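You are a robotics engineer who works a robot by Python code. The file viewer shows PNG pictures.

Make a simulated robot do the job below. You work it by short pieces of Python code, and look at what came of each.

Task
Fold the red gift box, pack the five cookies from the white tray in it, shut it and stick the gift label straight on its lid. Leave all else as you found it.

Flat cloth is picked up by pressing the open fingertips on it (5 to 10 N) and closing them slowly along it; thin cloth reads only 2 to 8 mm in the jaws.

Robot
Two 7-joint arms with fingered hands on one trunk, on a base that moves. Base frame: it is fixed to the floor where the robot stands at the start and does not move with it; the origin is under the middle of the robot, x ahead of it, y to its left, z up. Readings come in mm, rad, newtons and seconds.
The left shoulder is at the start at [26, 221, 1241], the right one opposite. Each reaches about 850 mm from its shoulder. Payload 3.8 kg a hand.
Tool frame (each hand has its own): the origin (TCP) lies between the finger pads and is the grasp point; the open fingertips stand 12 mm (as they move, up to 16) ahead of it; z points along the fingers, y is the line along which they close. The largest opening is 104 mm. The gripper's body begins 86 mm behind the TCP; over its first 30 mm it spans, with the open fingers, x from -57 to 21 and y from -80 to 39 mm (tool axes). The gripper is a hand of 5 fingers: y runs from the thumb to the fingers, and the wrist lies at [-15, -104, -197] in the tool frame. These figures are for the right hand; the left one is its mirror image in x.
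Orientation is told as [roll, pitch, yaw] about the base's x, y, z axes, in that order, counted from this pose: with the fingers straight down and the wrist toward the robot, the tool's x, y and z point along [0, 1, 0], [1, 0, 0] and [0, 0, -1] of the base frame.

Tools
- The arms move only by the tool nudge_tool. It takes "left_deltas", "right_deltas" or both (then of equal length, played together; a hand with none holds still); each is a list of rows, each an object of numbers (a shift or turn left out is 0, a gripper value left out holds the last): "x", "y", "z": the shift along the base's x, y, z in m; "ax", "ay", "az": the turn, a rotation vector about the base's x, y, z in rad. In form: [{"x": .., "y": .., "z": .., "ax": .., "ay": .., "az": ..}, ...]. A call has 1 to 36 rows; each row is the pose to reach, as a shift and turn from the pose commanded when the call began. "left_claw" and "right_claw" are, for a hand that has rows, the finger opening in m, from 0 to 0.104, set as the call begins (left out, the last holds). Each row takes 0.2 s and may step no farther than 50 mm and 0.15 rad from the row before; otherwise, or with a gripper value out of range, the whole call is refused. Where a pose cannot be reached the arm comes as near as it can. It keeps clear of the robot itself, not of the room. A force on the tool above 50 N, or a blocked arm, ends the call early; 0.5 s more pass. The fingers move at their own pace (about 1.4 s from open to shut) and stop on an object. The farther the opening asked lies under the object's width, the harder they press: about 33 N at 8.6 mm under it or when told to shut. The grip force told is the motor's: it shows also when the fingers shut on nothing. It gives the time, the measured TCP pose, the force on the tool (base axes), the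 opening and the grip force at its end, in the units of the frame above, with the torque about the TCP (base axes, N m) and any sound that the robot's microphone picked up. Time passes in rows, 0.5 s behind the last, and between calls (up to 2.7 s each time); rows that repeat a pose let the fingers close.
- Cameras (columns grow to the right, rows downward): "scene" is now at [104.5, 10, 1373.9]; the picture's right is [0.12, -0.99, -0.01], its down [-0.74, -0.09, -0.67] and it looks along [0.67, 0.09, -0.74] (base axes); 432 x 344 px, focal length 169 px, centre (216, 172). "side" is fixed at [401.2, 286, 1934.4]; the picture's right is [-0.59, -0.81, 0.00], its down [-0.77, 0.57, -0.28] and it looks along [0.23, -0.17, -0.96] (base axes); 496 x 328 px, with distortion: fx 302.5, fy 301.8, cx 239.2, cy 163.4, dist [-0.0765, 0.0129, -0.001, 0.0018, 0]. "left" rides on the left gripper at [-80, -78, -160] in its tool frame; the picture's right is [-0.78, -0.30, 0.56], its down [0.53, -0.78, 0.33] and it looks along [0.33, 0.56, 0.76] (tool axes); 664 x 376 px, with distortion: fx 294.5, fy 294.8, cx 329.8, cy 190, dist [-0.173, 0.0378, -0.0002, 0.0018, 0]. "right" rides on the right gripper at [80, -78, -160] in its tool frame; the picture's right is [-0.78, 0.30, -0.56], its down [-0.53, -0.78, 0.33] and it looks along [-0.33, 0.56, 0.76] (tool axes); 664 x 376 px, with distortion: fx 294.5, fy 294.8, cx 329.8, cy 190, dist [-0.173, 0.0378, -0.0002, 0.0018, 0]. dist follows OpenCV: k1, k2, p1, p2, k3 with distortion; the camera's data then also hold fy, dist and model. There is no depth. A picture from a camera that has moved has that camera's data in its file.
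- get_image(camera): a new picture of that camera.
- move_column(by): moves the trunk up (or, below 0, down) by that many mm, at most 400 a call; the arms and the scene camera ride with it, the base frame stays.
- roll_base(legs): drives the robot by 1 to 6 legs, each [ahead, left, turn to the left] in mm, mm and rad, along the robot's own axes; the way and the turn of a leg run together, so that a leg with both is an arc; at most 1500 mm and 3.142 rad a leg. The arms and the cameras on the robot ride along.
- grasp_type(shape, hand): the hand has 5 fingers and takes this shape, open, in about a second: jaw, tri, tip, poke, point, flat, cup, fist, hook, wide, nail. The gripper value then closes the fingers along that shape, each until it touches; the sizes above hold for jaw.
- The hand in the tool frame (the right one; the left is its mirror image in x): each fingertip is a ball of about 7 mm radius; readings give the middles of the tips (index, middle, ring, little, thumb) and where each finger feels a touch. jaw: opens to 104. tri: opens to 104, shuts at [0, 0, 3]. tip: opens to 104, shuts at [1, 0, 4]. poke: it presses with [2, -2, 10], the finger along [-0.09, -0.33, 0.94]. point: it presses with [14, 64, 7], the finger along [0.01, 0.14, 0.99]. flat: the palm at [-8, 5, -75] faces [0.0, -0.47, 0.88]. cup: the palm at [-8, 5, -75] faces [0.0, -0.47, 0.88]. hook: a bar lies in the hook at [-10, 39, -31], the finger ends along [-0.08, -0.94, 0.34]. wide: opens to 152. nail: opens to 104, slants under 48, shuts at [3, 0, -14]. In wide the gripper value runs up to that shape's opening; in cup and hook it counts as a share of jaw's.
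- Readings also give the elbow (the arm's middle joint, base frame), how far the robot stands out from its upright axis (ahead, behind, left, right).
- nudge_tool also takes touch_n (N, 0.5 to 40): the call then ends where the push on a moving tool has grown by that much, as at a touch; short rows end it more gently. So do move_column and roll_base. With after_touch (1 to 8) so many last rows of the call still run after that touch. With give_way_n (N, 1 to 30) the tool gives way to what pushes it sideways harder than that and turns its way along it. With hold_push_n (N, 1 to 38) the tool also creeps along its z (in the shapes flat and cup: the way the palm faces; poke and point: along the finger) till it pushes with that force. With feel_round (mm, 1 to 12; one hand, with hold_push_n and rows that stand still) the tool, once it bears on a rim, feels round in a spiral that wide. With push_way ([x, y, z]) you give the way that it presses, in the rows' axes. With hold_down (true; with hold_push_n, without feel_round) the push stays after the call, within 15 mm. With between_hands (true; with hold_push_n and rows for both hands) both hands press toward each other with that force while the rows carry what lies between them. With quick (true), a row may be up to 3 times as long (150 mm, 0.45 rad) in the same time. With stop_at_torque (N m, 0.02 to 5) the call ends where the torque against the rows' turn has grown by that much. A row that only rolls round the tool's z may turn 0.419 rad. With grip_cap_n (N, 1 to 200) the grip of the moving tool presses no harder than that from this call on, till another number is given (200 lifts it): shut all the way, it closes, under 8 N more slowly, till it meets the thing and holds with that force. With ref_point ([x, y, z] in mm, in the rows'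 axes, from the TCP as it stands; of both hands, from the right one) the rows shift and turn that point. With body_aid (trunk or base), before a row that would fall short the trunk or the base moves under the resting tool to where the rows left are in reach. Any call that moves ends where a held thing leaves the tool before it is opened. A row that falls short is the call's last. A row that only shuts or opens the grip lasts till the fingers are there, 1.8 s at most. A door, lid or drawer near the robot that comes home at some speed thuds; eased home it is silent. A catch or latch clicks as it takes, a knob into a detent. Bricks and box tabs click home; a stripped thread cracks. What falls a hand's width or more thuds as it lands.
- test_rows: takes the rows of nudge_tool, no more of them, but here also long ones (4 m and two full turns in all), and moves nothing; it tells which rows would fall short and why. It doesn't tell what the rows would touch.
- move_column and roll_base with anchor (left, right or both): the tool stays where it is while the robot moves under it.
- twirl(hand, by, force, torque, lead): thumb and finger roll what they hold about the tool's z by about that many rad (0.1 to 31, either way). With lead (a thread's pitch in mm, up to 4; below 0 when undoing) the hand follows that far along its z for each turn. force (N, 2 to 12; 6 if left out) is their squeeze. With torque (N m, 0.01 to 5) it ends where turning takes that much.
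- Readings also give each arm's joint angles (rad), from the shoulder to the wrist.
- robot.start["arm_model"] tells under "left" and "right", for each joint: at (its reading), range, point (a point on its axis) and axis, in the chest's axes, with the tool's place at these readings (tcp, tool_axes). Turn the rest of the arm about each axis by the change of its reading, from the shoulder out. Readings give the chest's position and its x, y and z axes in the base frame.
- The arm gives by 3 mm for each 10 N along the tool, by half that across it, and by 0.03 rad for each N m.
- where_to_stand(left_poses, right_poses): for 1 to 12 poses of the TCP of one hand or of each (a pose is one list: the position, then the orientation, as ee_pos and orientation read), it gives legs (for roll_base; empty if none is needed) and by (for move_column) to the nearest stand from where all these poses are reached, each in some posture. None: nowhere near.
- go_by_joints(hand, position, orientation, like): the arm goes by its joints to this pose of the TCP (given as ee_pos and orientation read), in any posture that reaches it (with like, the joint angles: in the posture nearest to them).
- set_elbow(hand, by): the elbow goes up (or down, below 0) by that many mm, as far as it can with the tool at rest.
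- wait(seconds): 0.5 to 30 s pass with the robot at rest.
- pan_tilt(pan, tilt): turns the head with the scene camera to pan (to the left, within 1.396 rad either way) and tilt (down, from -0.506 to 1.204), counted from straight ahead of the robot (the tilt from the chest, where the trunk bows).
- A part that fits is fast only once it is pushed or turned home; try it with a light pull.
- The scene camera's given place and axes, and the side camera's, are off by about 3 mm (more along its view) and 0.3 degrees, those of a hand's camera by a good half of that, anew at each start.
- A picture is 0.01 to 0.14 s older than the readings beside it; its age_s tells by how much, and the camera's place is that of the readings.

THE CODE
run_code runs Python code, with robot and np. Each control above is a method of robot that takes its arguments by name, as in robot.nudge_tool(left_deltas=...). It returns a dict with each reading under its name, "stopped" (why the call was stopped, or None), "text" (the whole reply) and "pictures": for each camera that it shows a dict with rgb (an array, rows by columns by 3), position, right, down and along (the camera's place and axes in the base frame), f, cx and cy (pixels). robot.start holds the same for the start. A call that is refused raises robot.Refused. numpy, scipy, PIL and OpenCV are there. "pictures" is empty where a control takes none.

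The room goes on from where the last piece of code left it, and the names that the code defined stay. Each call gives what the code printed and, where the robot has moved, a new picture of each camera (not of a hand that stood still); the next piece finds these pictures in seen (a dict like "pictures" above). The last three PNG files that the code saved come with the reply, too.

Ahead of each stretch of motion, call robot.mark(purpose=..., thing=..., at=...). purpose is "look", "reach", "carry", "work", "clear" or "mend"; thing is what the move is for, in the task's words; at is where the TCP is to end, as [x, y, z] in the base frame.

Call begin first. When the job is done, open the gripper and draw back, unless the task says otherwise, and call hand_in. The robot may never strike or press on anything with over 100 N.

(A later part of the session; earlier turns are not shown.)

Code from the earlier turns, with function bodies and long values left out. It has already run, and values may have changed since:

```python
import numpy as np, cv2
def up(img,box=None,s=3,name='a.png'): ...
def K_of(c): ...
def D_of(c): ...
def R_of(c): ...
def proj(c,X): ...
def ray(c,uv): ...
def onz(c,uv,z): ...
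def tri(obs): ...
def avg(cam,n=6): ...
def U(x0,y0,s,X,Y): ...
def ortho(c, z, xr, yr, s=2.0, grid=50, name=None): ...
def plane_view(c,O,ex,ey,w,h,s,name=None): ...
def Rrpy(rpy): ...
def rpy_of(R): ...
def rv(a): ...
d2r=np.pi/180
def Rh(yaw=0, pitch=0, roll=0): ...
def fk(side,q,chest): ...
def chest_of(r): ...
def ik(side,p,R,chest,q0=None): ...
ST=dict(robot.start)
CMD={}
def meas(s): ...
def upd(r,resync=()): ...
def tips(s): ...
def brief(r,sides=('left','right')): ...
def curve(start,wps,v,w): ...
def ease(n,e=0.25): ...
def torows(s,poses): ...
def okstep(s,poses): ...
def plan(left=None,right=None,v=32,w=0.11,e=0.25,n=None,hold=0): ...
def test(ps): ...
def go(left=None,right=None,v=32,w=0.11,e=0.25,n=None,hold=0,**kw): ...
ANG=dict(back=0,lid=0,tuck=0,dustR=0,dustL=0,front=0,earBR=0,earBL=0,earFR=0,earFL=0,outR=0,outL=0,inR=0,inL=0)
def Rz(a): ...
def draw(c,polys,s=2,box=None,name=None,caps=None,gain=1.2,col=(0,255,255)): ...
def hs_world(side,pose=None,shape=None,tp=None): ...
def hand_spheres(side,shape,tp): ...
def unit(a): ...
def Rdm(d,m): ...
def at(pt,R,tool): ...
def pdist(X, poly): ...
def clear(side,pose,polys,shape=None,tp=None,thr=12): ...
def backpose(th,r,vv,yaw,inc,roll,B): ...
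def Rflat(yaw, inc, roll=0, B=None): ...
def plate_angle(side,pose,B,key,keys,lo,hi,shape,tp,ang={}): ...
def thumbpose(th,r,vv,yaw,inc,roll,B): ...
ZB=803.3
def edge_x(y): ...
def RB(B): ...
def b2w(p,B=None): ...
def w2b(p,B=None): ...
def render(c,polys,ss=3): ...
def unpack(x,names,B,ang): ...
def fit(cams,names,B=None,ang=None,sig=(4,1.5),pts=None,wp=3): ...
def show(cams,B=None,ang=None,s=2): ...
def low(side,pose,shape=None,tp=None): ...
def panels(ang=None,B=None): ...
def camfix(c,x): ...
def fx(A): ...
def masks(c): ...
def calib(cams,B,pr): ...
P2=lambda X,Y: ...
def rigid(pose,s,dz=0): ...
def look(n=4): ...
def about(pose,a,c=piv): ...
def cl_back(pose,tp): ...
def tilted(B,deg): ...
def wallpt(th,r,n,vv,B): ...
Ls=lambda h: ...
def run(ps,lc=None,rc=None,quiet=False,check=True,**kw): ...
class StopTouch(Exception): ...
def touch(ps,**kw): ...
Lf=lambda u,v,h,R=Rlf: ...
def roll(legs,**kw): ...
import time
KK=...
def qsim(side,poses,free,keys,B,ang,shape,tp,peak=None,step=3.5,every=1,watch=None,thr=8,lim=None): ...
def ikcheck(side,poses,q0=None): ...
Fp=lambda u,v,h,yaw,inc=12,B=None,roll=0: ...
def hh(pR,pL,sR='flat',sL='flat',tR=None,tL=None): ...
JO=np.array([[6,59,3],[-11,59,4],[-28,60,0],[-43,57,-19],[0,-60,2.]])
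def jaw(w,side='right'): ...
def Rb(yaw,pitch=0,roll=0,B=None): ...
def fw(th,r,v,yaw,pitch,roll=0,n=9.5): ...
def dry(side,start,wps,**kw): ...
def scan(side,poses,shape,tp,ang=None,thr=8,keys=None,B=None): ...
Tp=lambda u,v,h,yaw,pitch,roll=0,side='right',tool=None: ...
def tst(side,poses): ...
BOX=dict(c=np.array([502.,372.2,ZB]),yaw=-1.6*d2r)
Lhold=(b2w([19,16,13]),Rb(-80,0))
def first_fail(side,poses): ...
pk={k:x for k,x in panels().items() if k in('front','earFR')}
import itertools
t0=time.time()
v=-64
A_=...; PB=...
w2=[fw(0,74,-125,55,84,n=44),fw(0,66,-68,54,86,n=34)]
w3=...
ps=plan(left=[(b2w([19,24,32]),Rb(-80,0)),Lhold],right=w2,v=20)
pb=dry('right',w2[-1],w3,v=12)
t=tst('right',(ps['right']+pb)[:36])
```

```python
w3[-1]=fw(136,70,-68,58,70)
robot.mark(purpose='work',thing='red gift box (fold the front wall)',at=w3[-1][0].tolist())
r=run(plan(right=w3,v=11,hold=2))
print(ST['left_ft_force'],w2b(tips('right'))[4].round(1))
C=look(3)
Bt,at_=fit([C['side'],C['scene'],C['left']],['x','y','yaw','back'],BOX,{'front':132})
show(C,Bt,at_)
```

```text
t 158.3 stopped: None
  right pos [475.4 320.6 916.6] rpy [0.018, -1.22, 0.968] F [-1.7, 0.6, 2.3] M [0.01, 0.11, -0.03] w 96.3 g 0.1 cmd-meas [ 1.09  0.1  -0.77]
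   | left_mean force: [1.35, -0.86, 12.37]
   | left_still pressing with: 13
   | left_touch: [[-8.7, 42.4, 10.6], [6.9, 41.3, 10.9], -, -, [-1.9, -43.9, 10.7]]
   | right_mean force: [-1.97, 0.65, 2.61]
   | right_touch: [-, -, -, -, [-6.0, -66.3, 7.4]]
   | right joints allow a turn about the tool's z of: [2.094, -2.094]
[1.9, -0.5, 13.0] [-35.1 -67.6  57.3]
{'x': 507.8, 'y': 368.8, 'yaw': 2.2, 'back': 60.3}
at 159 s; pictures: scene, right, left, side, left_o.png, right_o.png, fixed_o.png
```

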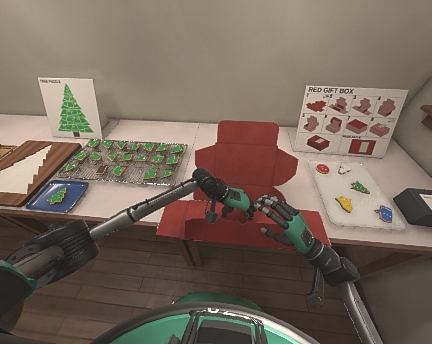

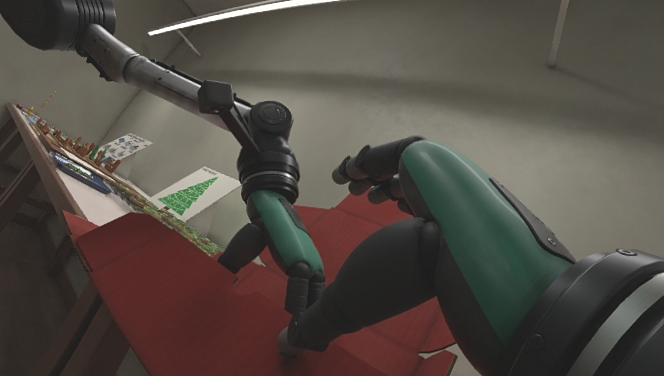

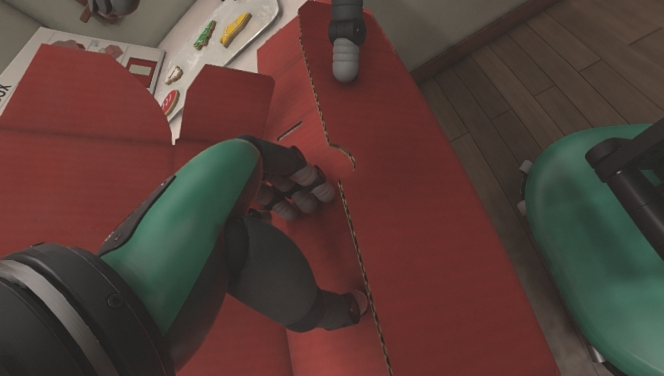

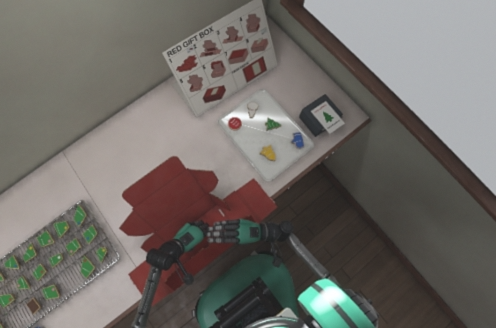

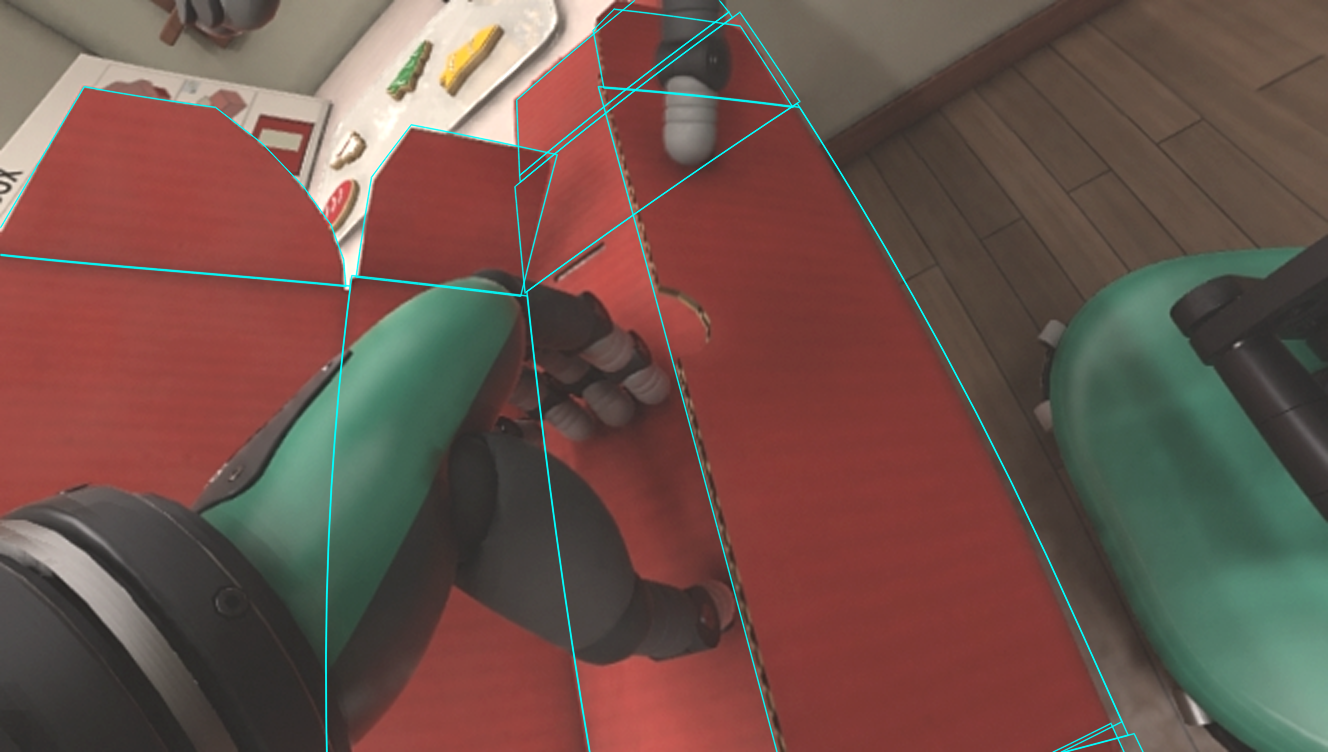

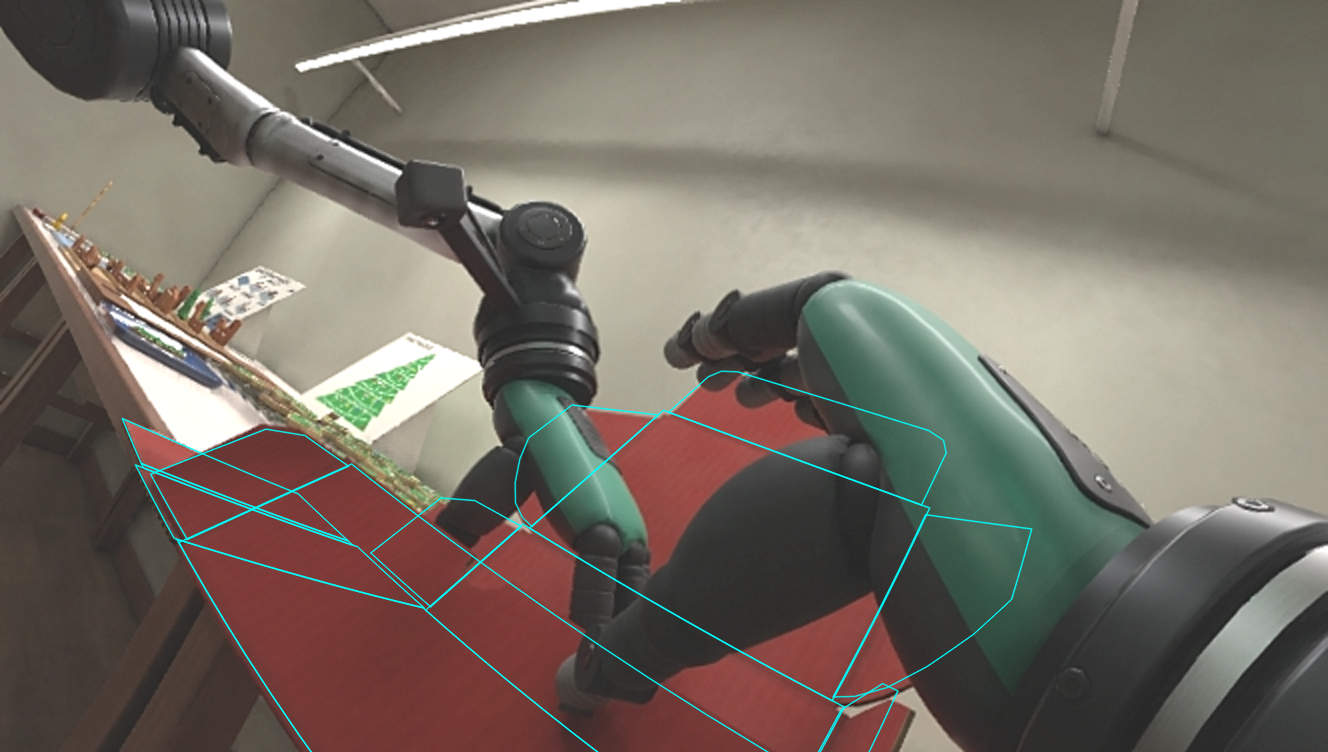

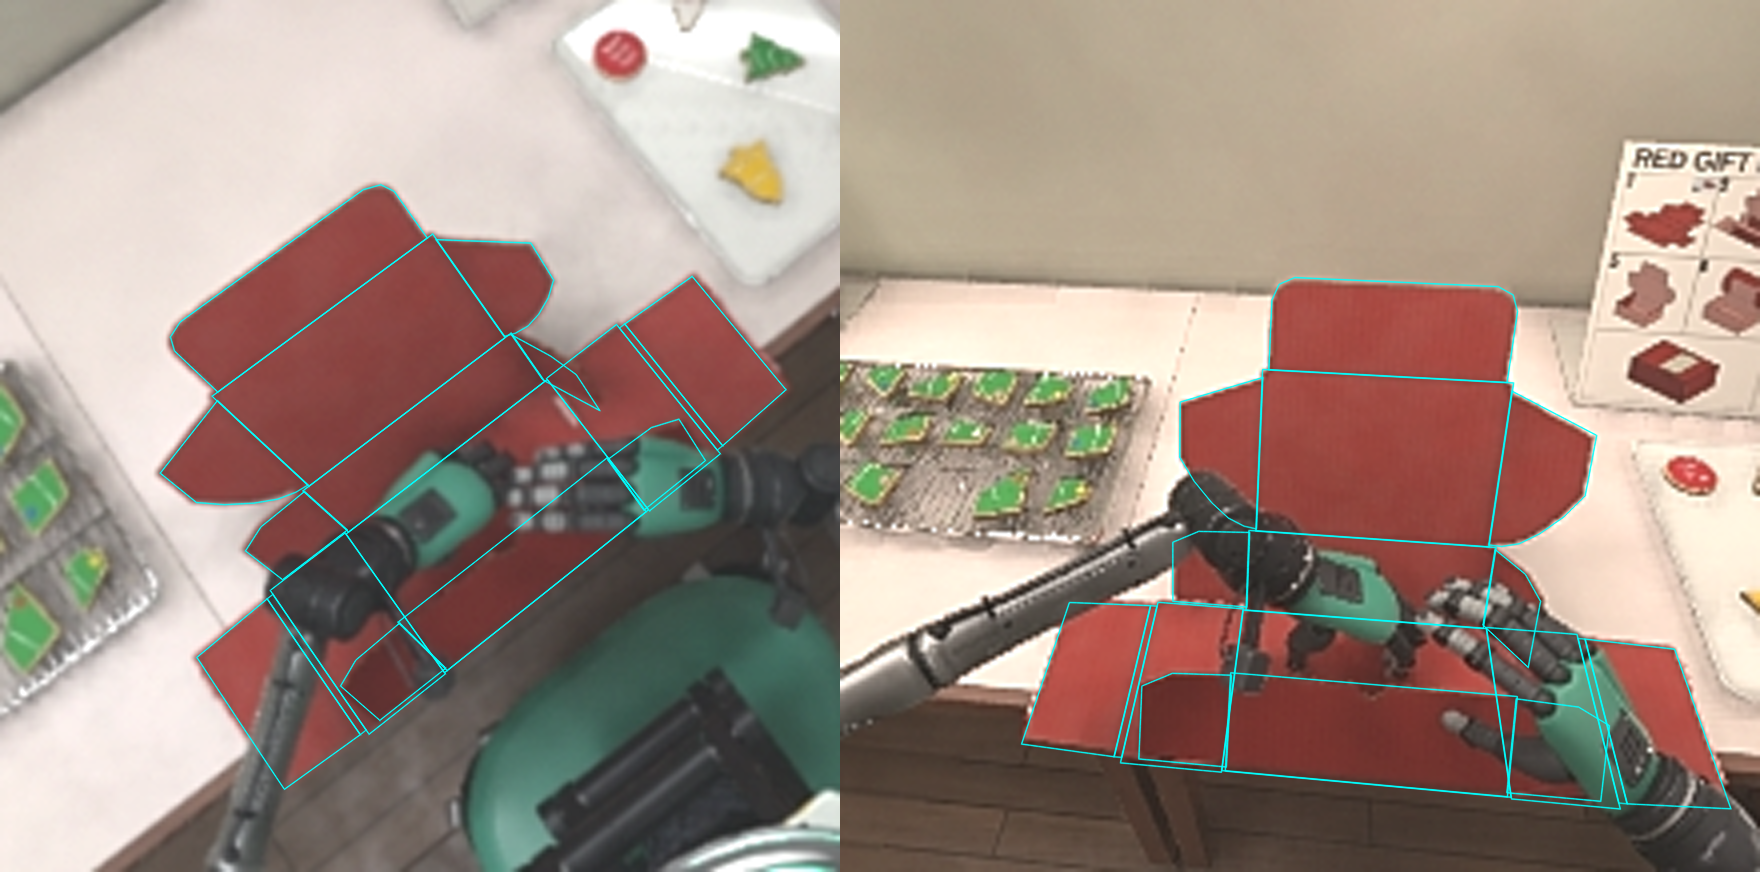

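```python
BOX=dict(c=np.array([507.8,368.8,ZB]),yaw=2.2*d2r);ANG.update(back=60.3)
print(w2b(tips('right'))[4].round(1))
pR,RR_=CMD['right']
ps=plan(right=[(pR+[7,0,-12],RR_)],v=2.5,e=0)
print(touch(ps,touch_n=2.5))
print(w2b(tips('right'))[4].round(1))
C=look(3)
Bt,at_=fit([C['side'],C['scene'],C['left']],['x','y','yaw'],BOX,{'front':135})
show({'left':C['left']},Bt,at_)
```

```text
[-45.2 -61.5  57.3]
t 160.6 stopped: stopped in row 6 (right hand): the force on the tool changed by as much as was asked; the commanded pose now lies on the row's line, as far along as the tool got
  right pos [480.9 321.1 906.9] rpy [0.015, -1.221, 0.974] F [-1.2, 0.2, 3.2] M [-0.03, 0.15, -0.03] w 101.3 g 0.1 cmd-meas [0. 0. 0.]
   | left_still pressing with: 13
   | left_touch: [[-8.4, 42.8, 10.9], [6.1, 40.9, 10.7], -, -, [-2.5, -44.5, 11.1]]
   | right_touch: [-, -, -, -, [-6.2, -65.2, 5.6]]
   | right joints allow a turn about the tool's z of: [2.094, -2.094]
   | stopped in row 6 (right hand): the force on the tool changed by as much as was asked; the commanded pose now lies on the row's line, as far along as the tool got
True
[-40.3 -61.1  49.1]
{'x': 508.0, 'y': 368.6, 'yaw': 2.3}
at 161 s; pictures: scene, right, side, left_o.png
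```

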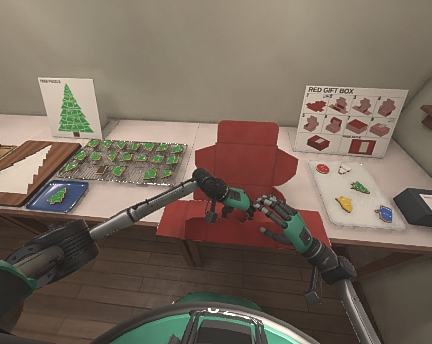

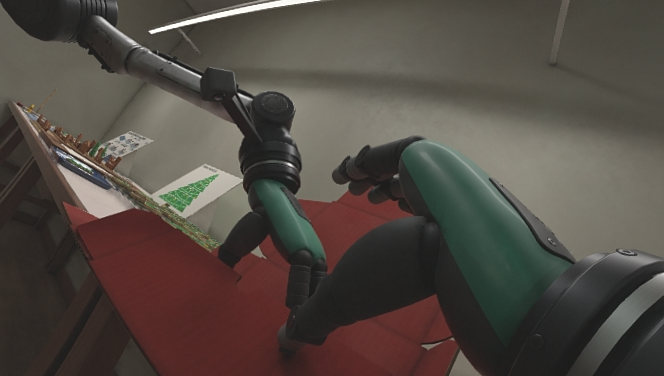

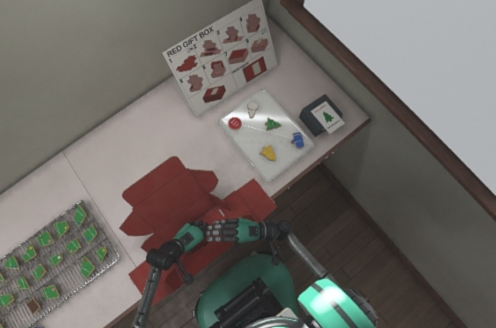

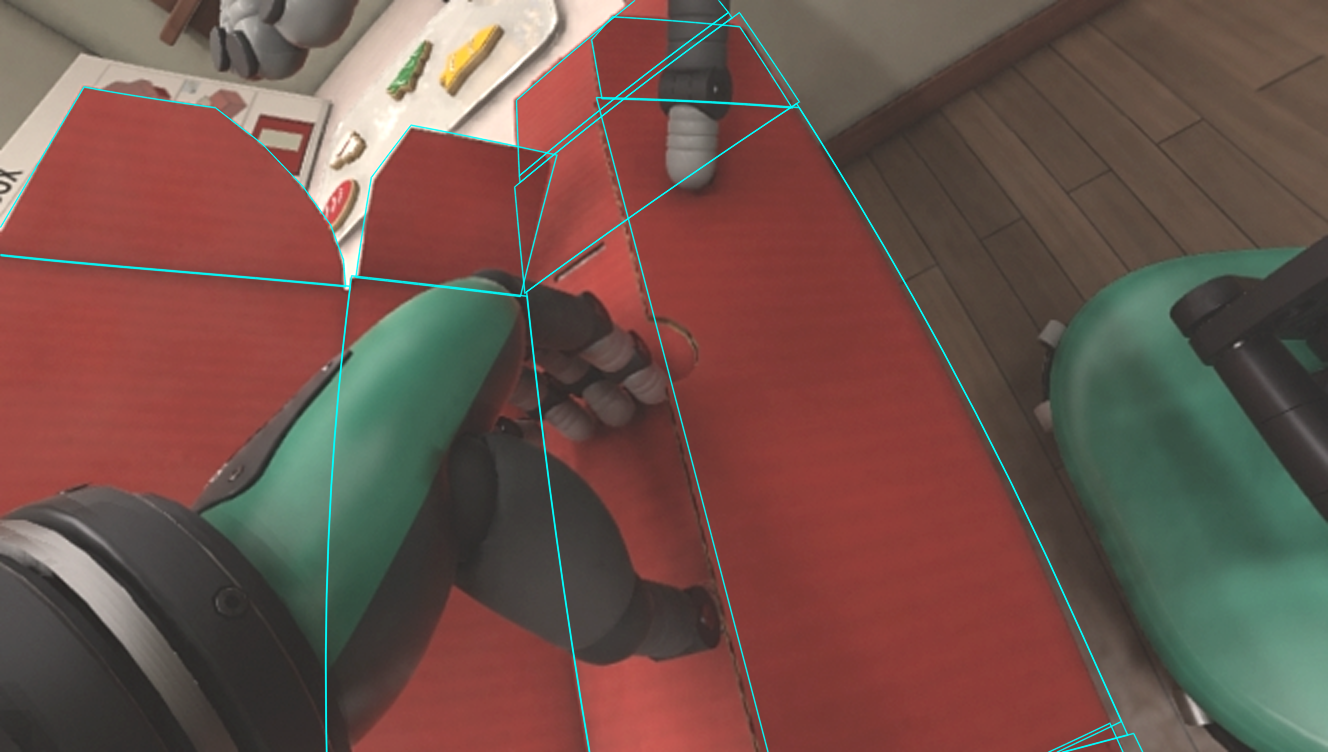

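```python
for s in (1.0,3.0):
    r=robot.wait(seconds=s);upd(r);print(r['clock'],r['right_mean force'],w2b(tips('right'))[4].round(1))
```

```text
161.6 [-2.4, 0.52, 3.11] [-41.4 -59.5  47.7]
164.7 [-2.01, 0.96, 2.66] [-40.6 -64.6  45.6]
at 165 s; pictures: scene, right, side
```

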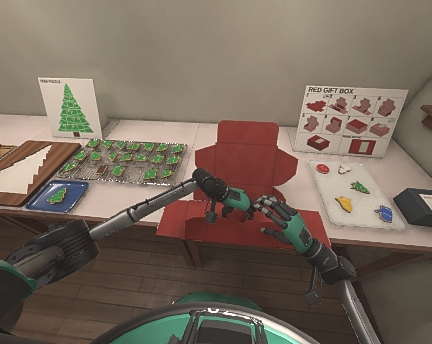

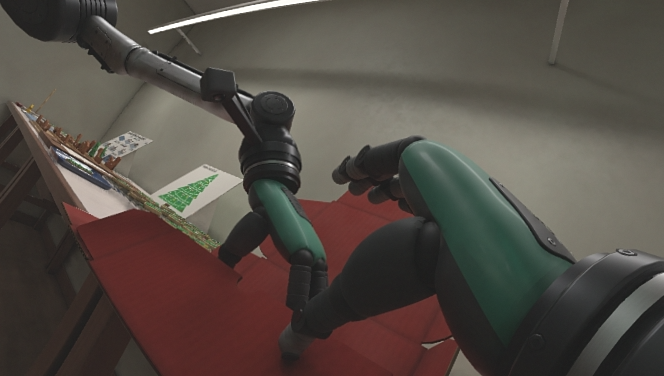

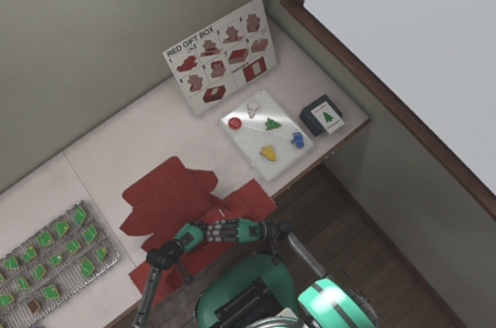

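```python
BOX=dict(c=np.array([508.,368.6,ZB]),yaw=2.3*d2r);ANG.update(front=74)
KK.update(earBR=.035,earBL=.035,earFR=.035,earFL=.035,front=.2,dustR=.06,dustL=.06,outR=.135,outL=.135,inR=.065,inL=.065)
CMD['right']=meas('right')
wa=[fw(110,66,-70,56,70),fw(80,60,-88,58,70),fw(60,54,-125,60,70),Tp(-112,-166,46,64,68)]
wb=[Tp(-88,-170,45,68,68),Tp(-58,-158,45,74,68),Tp(-38,-124,45,82,68),Tp(-40,-98,45,86,68),Tp(-49,-83,45,88,68)]
pa=dry('right',CMD['right'],wa,v=16);pb=dry('right',wa[-1],wb,v=13)
print(len(pa),len(pb),tst('right',pa+pb))
o,rest=qsim('right',pb,['front','earFR'],['front','earFR'],BOX,{},'jaw',JO,every=2,peak={'front':135})
print([hh(a,meas('left'),'jaw','jaw',JO,ST['left_fingertips'])[0] for a in pb])
scan('right',pa[5:],'jaw',JO,{'front':70},thr=4)
```

```text
12 13 ok
0 {'front': 74, 'earFR': 0} {'earFR': (8, 69)} low 156
2 {'front': 75, 'earFR': 12} {'earFR': (1, 69)} low 110
4 {'front': 76, 'earFR': 39} {'earFR': (1, 69)} low 39
6 {'front': 75, 'earFR': 67} {'earFR': (1, 69)} low 38
8 {'front': 73, 'earFR': 97} {'earFR': (1, 69)} low 38
10 {'front': 71, 'earFR': 122} {'earFR': (1, 69)} low 38
12 {'front': 69, 'earFR': 135} {'earFR': (1, 69)} low 38
[143, 140, 135, 127, 118, 108, 97, 86, 77, 68, 62, 60, 59]
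   right 0 {'front': (-5.6, 69), 'earFR': (0.3, 66)}
   right 1 {'front': (3.7, 69)}
at 167 s; pictures: scene, side
```

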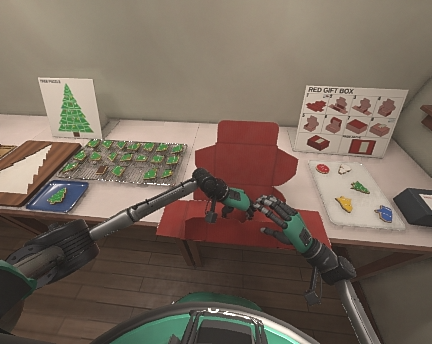

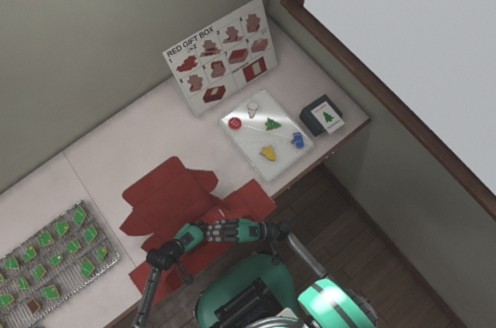

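```python
robot.mark(purpose='reach',thing='red gift box (right front ear)',at=wa[-1][0].tolist())
r=run({'right':pa})
C=look(3)
Bt,at_=fit([C['side'],C['scene'],C['left']],['x','y','yaw','front','earFR'],BOX,{'front':72})
show(C,Bt,at_)
```

```text
t 169.7 stopped: None
  right pos [410.3 216.8 906.7] rpy [-0.023, -1.195, 1.176] F [0.5, -0.9, -0.5] M [-0.04, -0.02, 0.01] w 95.8 g 0.1 cmd-meas [ 0.74  0.32 -1.02]
   | left_still pressing with: 13
   | left_touch: [[-9.7, 43.2, 10.7], [8.1, 41.1, 10.5], -, -, [-1.4, -44.2, 11.1]]
   | right joints allow a turn about the tool's z of: [1.745, -1.571]
{'x': 507.5, 'y': 369.6, 'yaw': 2.0, 'front': 82.6, 'earFR': 30.0}
at 171 s; pictures: scene, right, side, left_o.png, right_o.png, fixed_o.png
```

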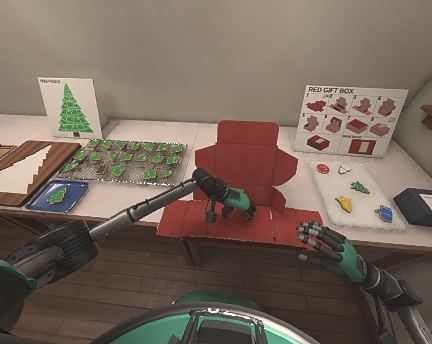

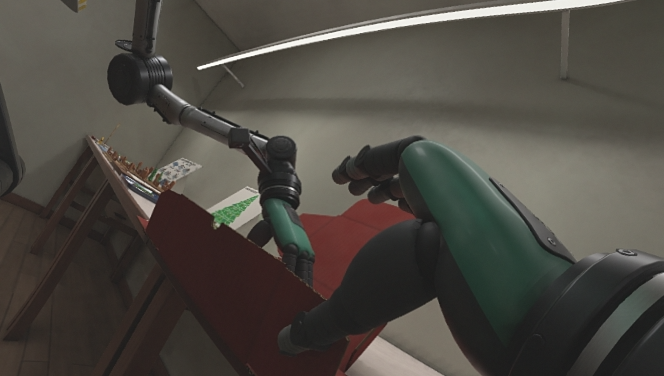

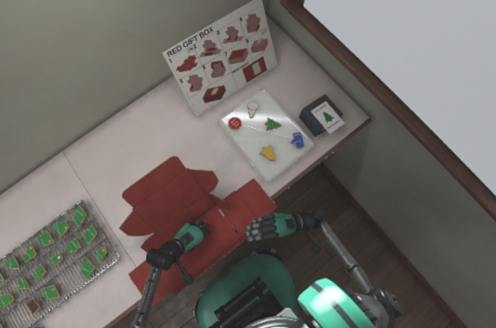

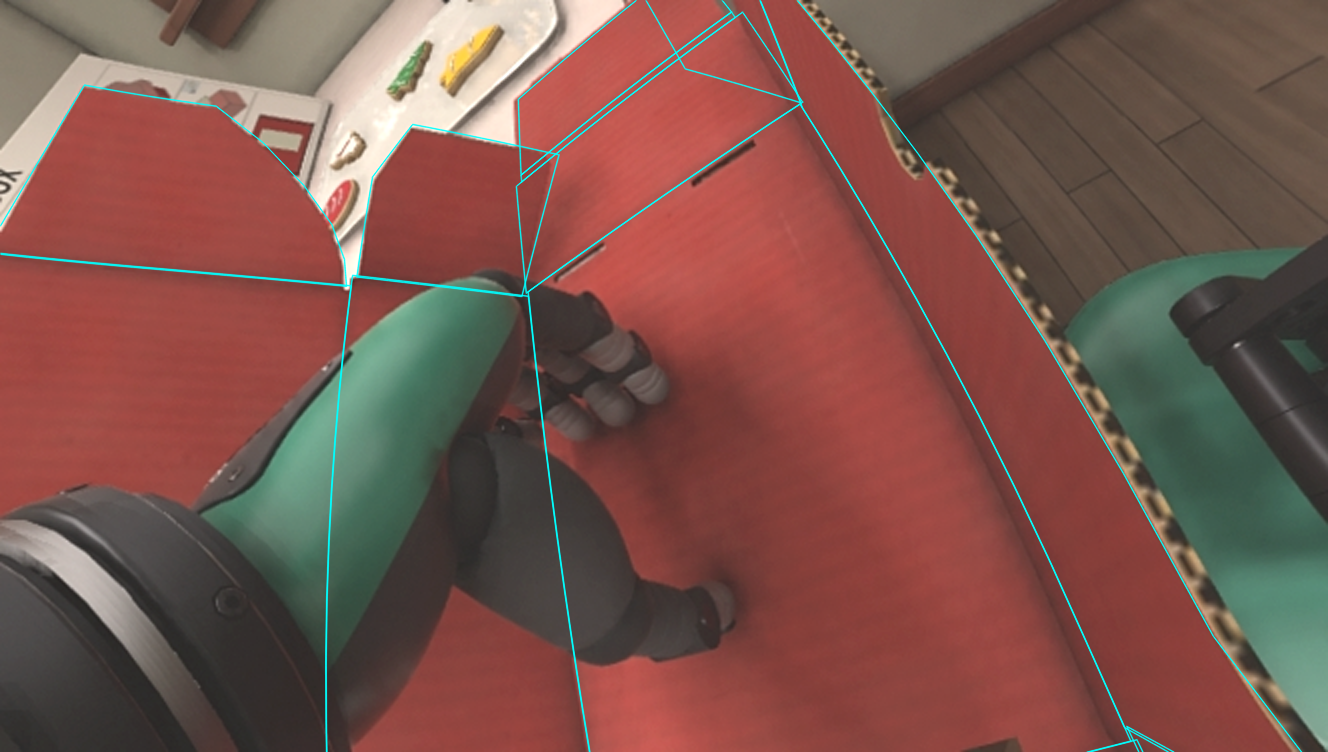

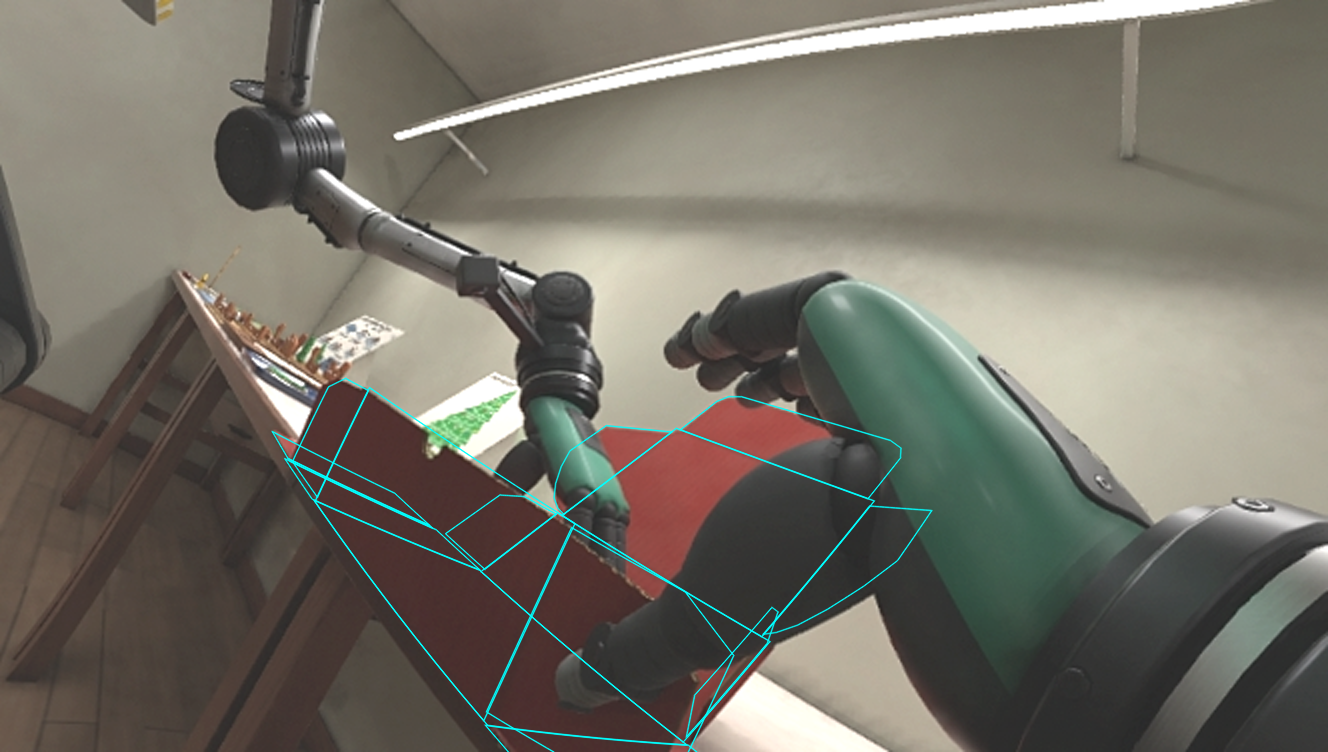

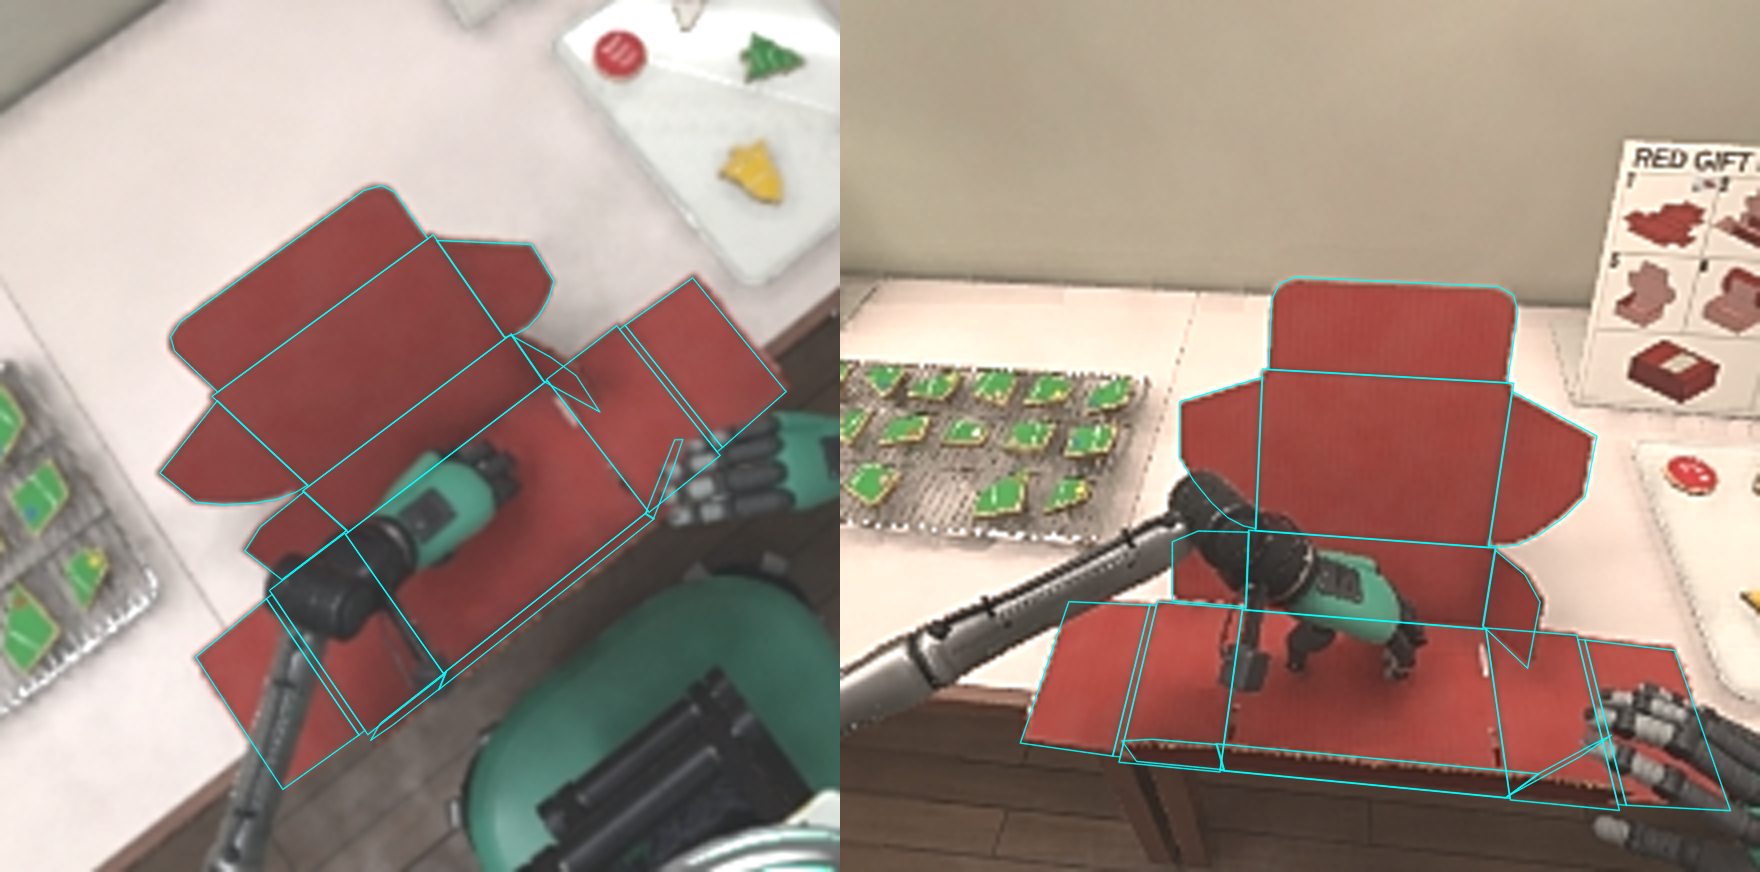

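```python
BOX=dict(c=np.array([507.7,369.2,ZB]),yaw=2.1*d2r);ANG.update(front=81.5)
wb=[Tp(-84,-170,43,68,68),Tp(-53,-158,43,74,68),Tp(-33,-124,43,82,68),Tp(-35,-98,43,86,68),Tp(-44,-83,43,88,68)]
robot.mark(purpose='work',thing='red gift box (fold the right front ear)',at=wb[-1][0].tolist())
r=run(plan(right=wb,v=13))
C=look(3)
Bt,at_=fit([C['side'],C['scene'],C['left']],['x','y','yaw','front'],BOX,{'front':78,'earFR':132})
show(C,Bt,at_)
```

```text
t 174.3 stopped: None
  right pos [467.4 305.2 903.3] rpy [-0.02, -1.188, 1.588] F [0.2, -1.0, 0.6] M [-0.06, -0.03, 0.0] w 90.8 g 0.0 cmd-meas [-0.67  0.07 -0.62]
   | left_still pressing with: 13
   | left_touch: [[-9.0, 42.2, 11.4], [8.6, 40.5, 10.4], -, -, [-2.2, -45.2, 11.2]]
   | right_touch: [-, -, -, -, [4.7, -57.7, 7.5]]
   | right joints allow a turn about the tool's z of: [1.745, -1.571]
{'x': 508.3, 'y': 370.4, 'yaw': 1.7, 'front': 78.6}
at 176 s; pictures: scene, right, side, left_o.png, right_o.png, fixed_o.png
```

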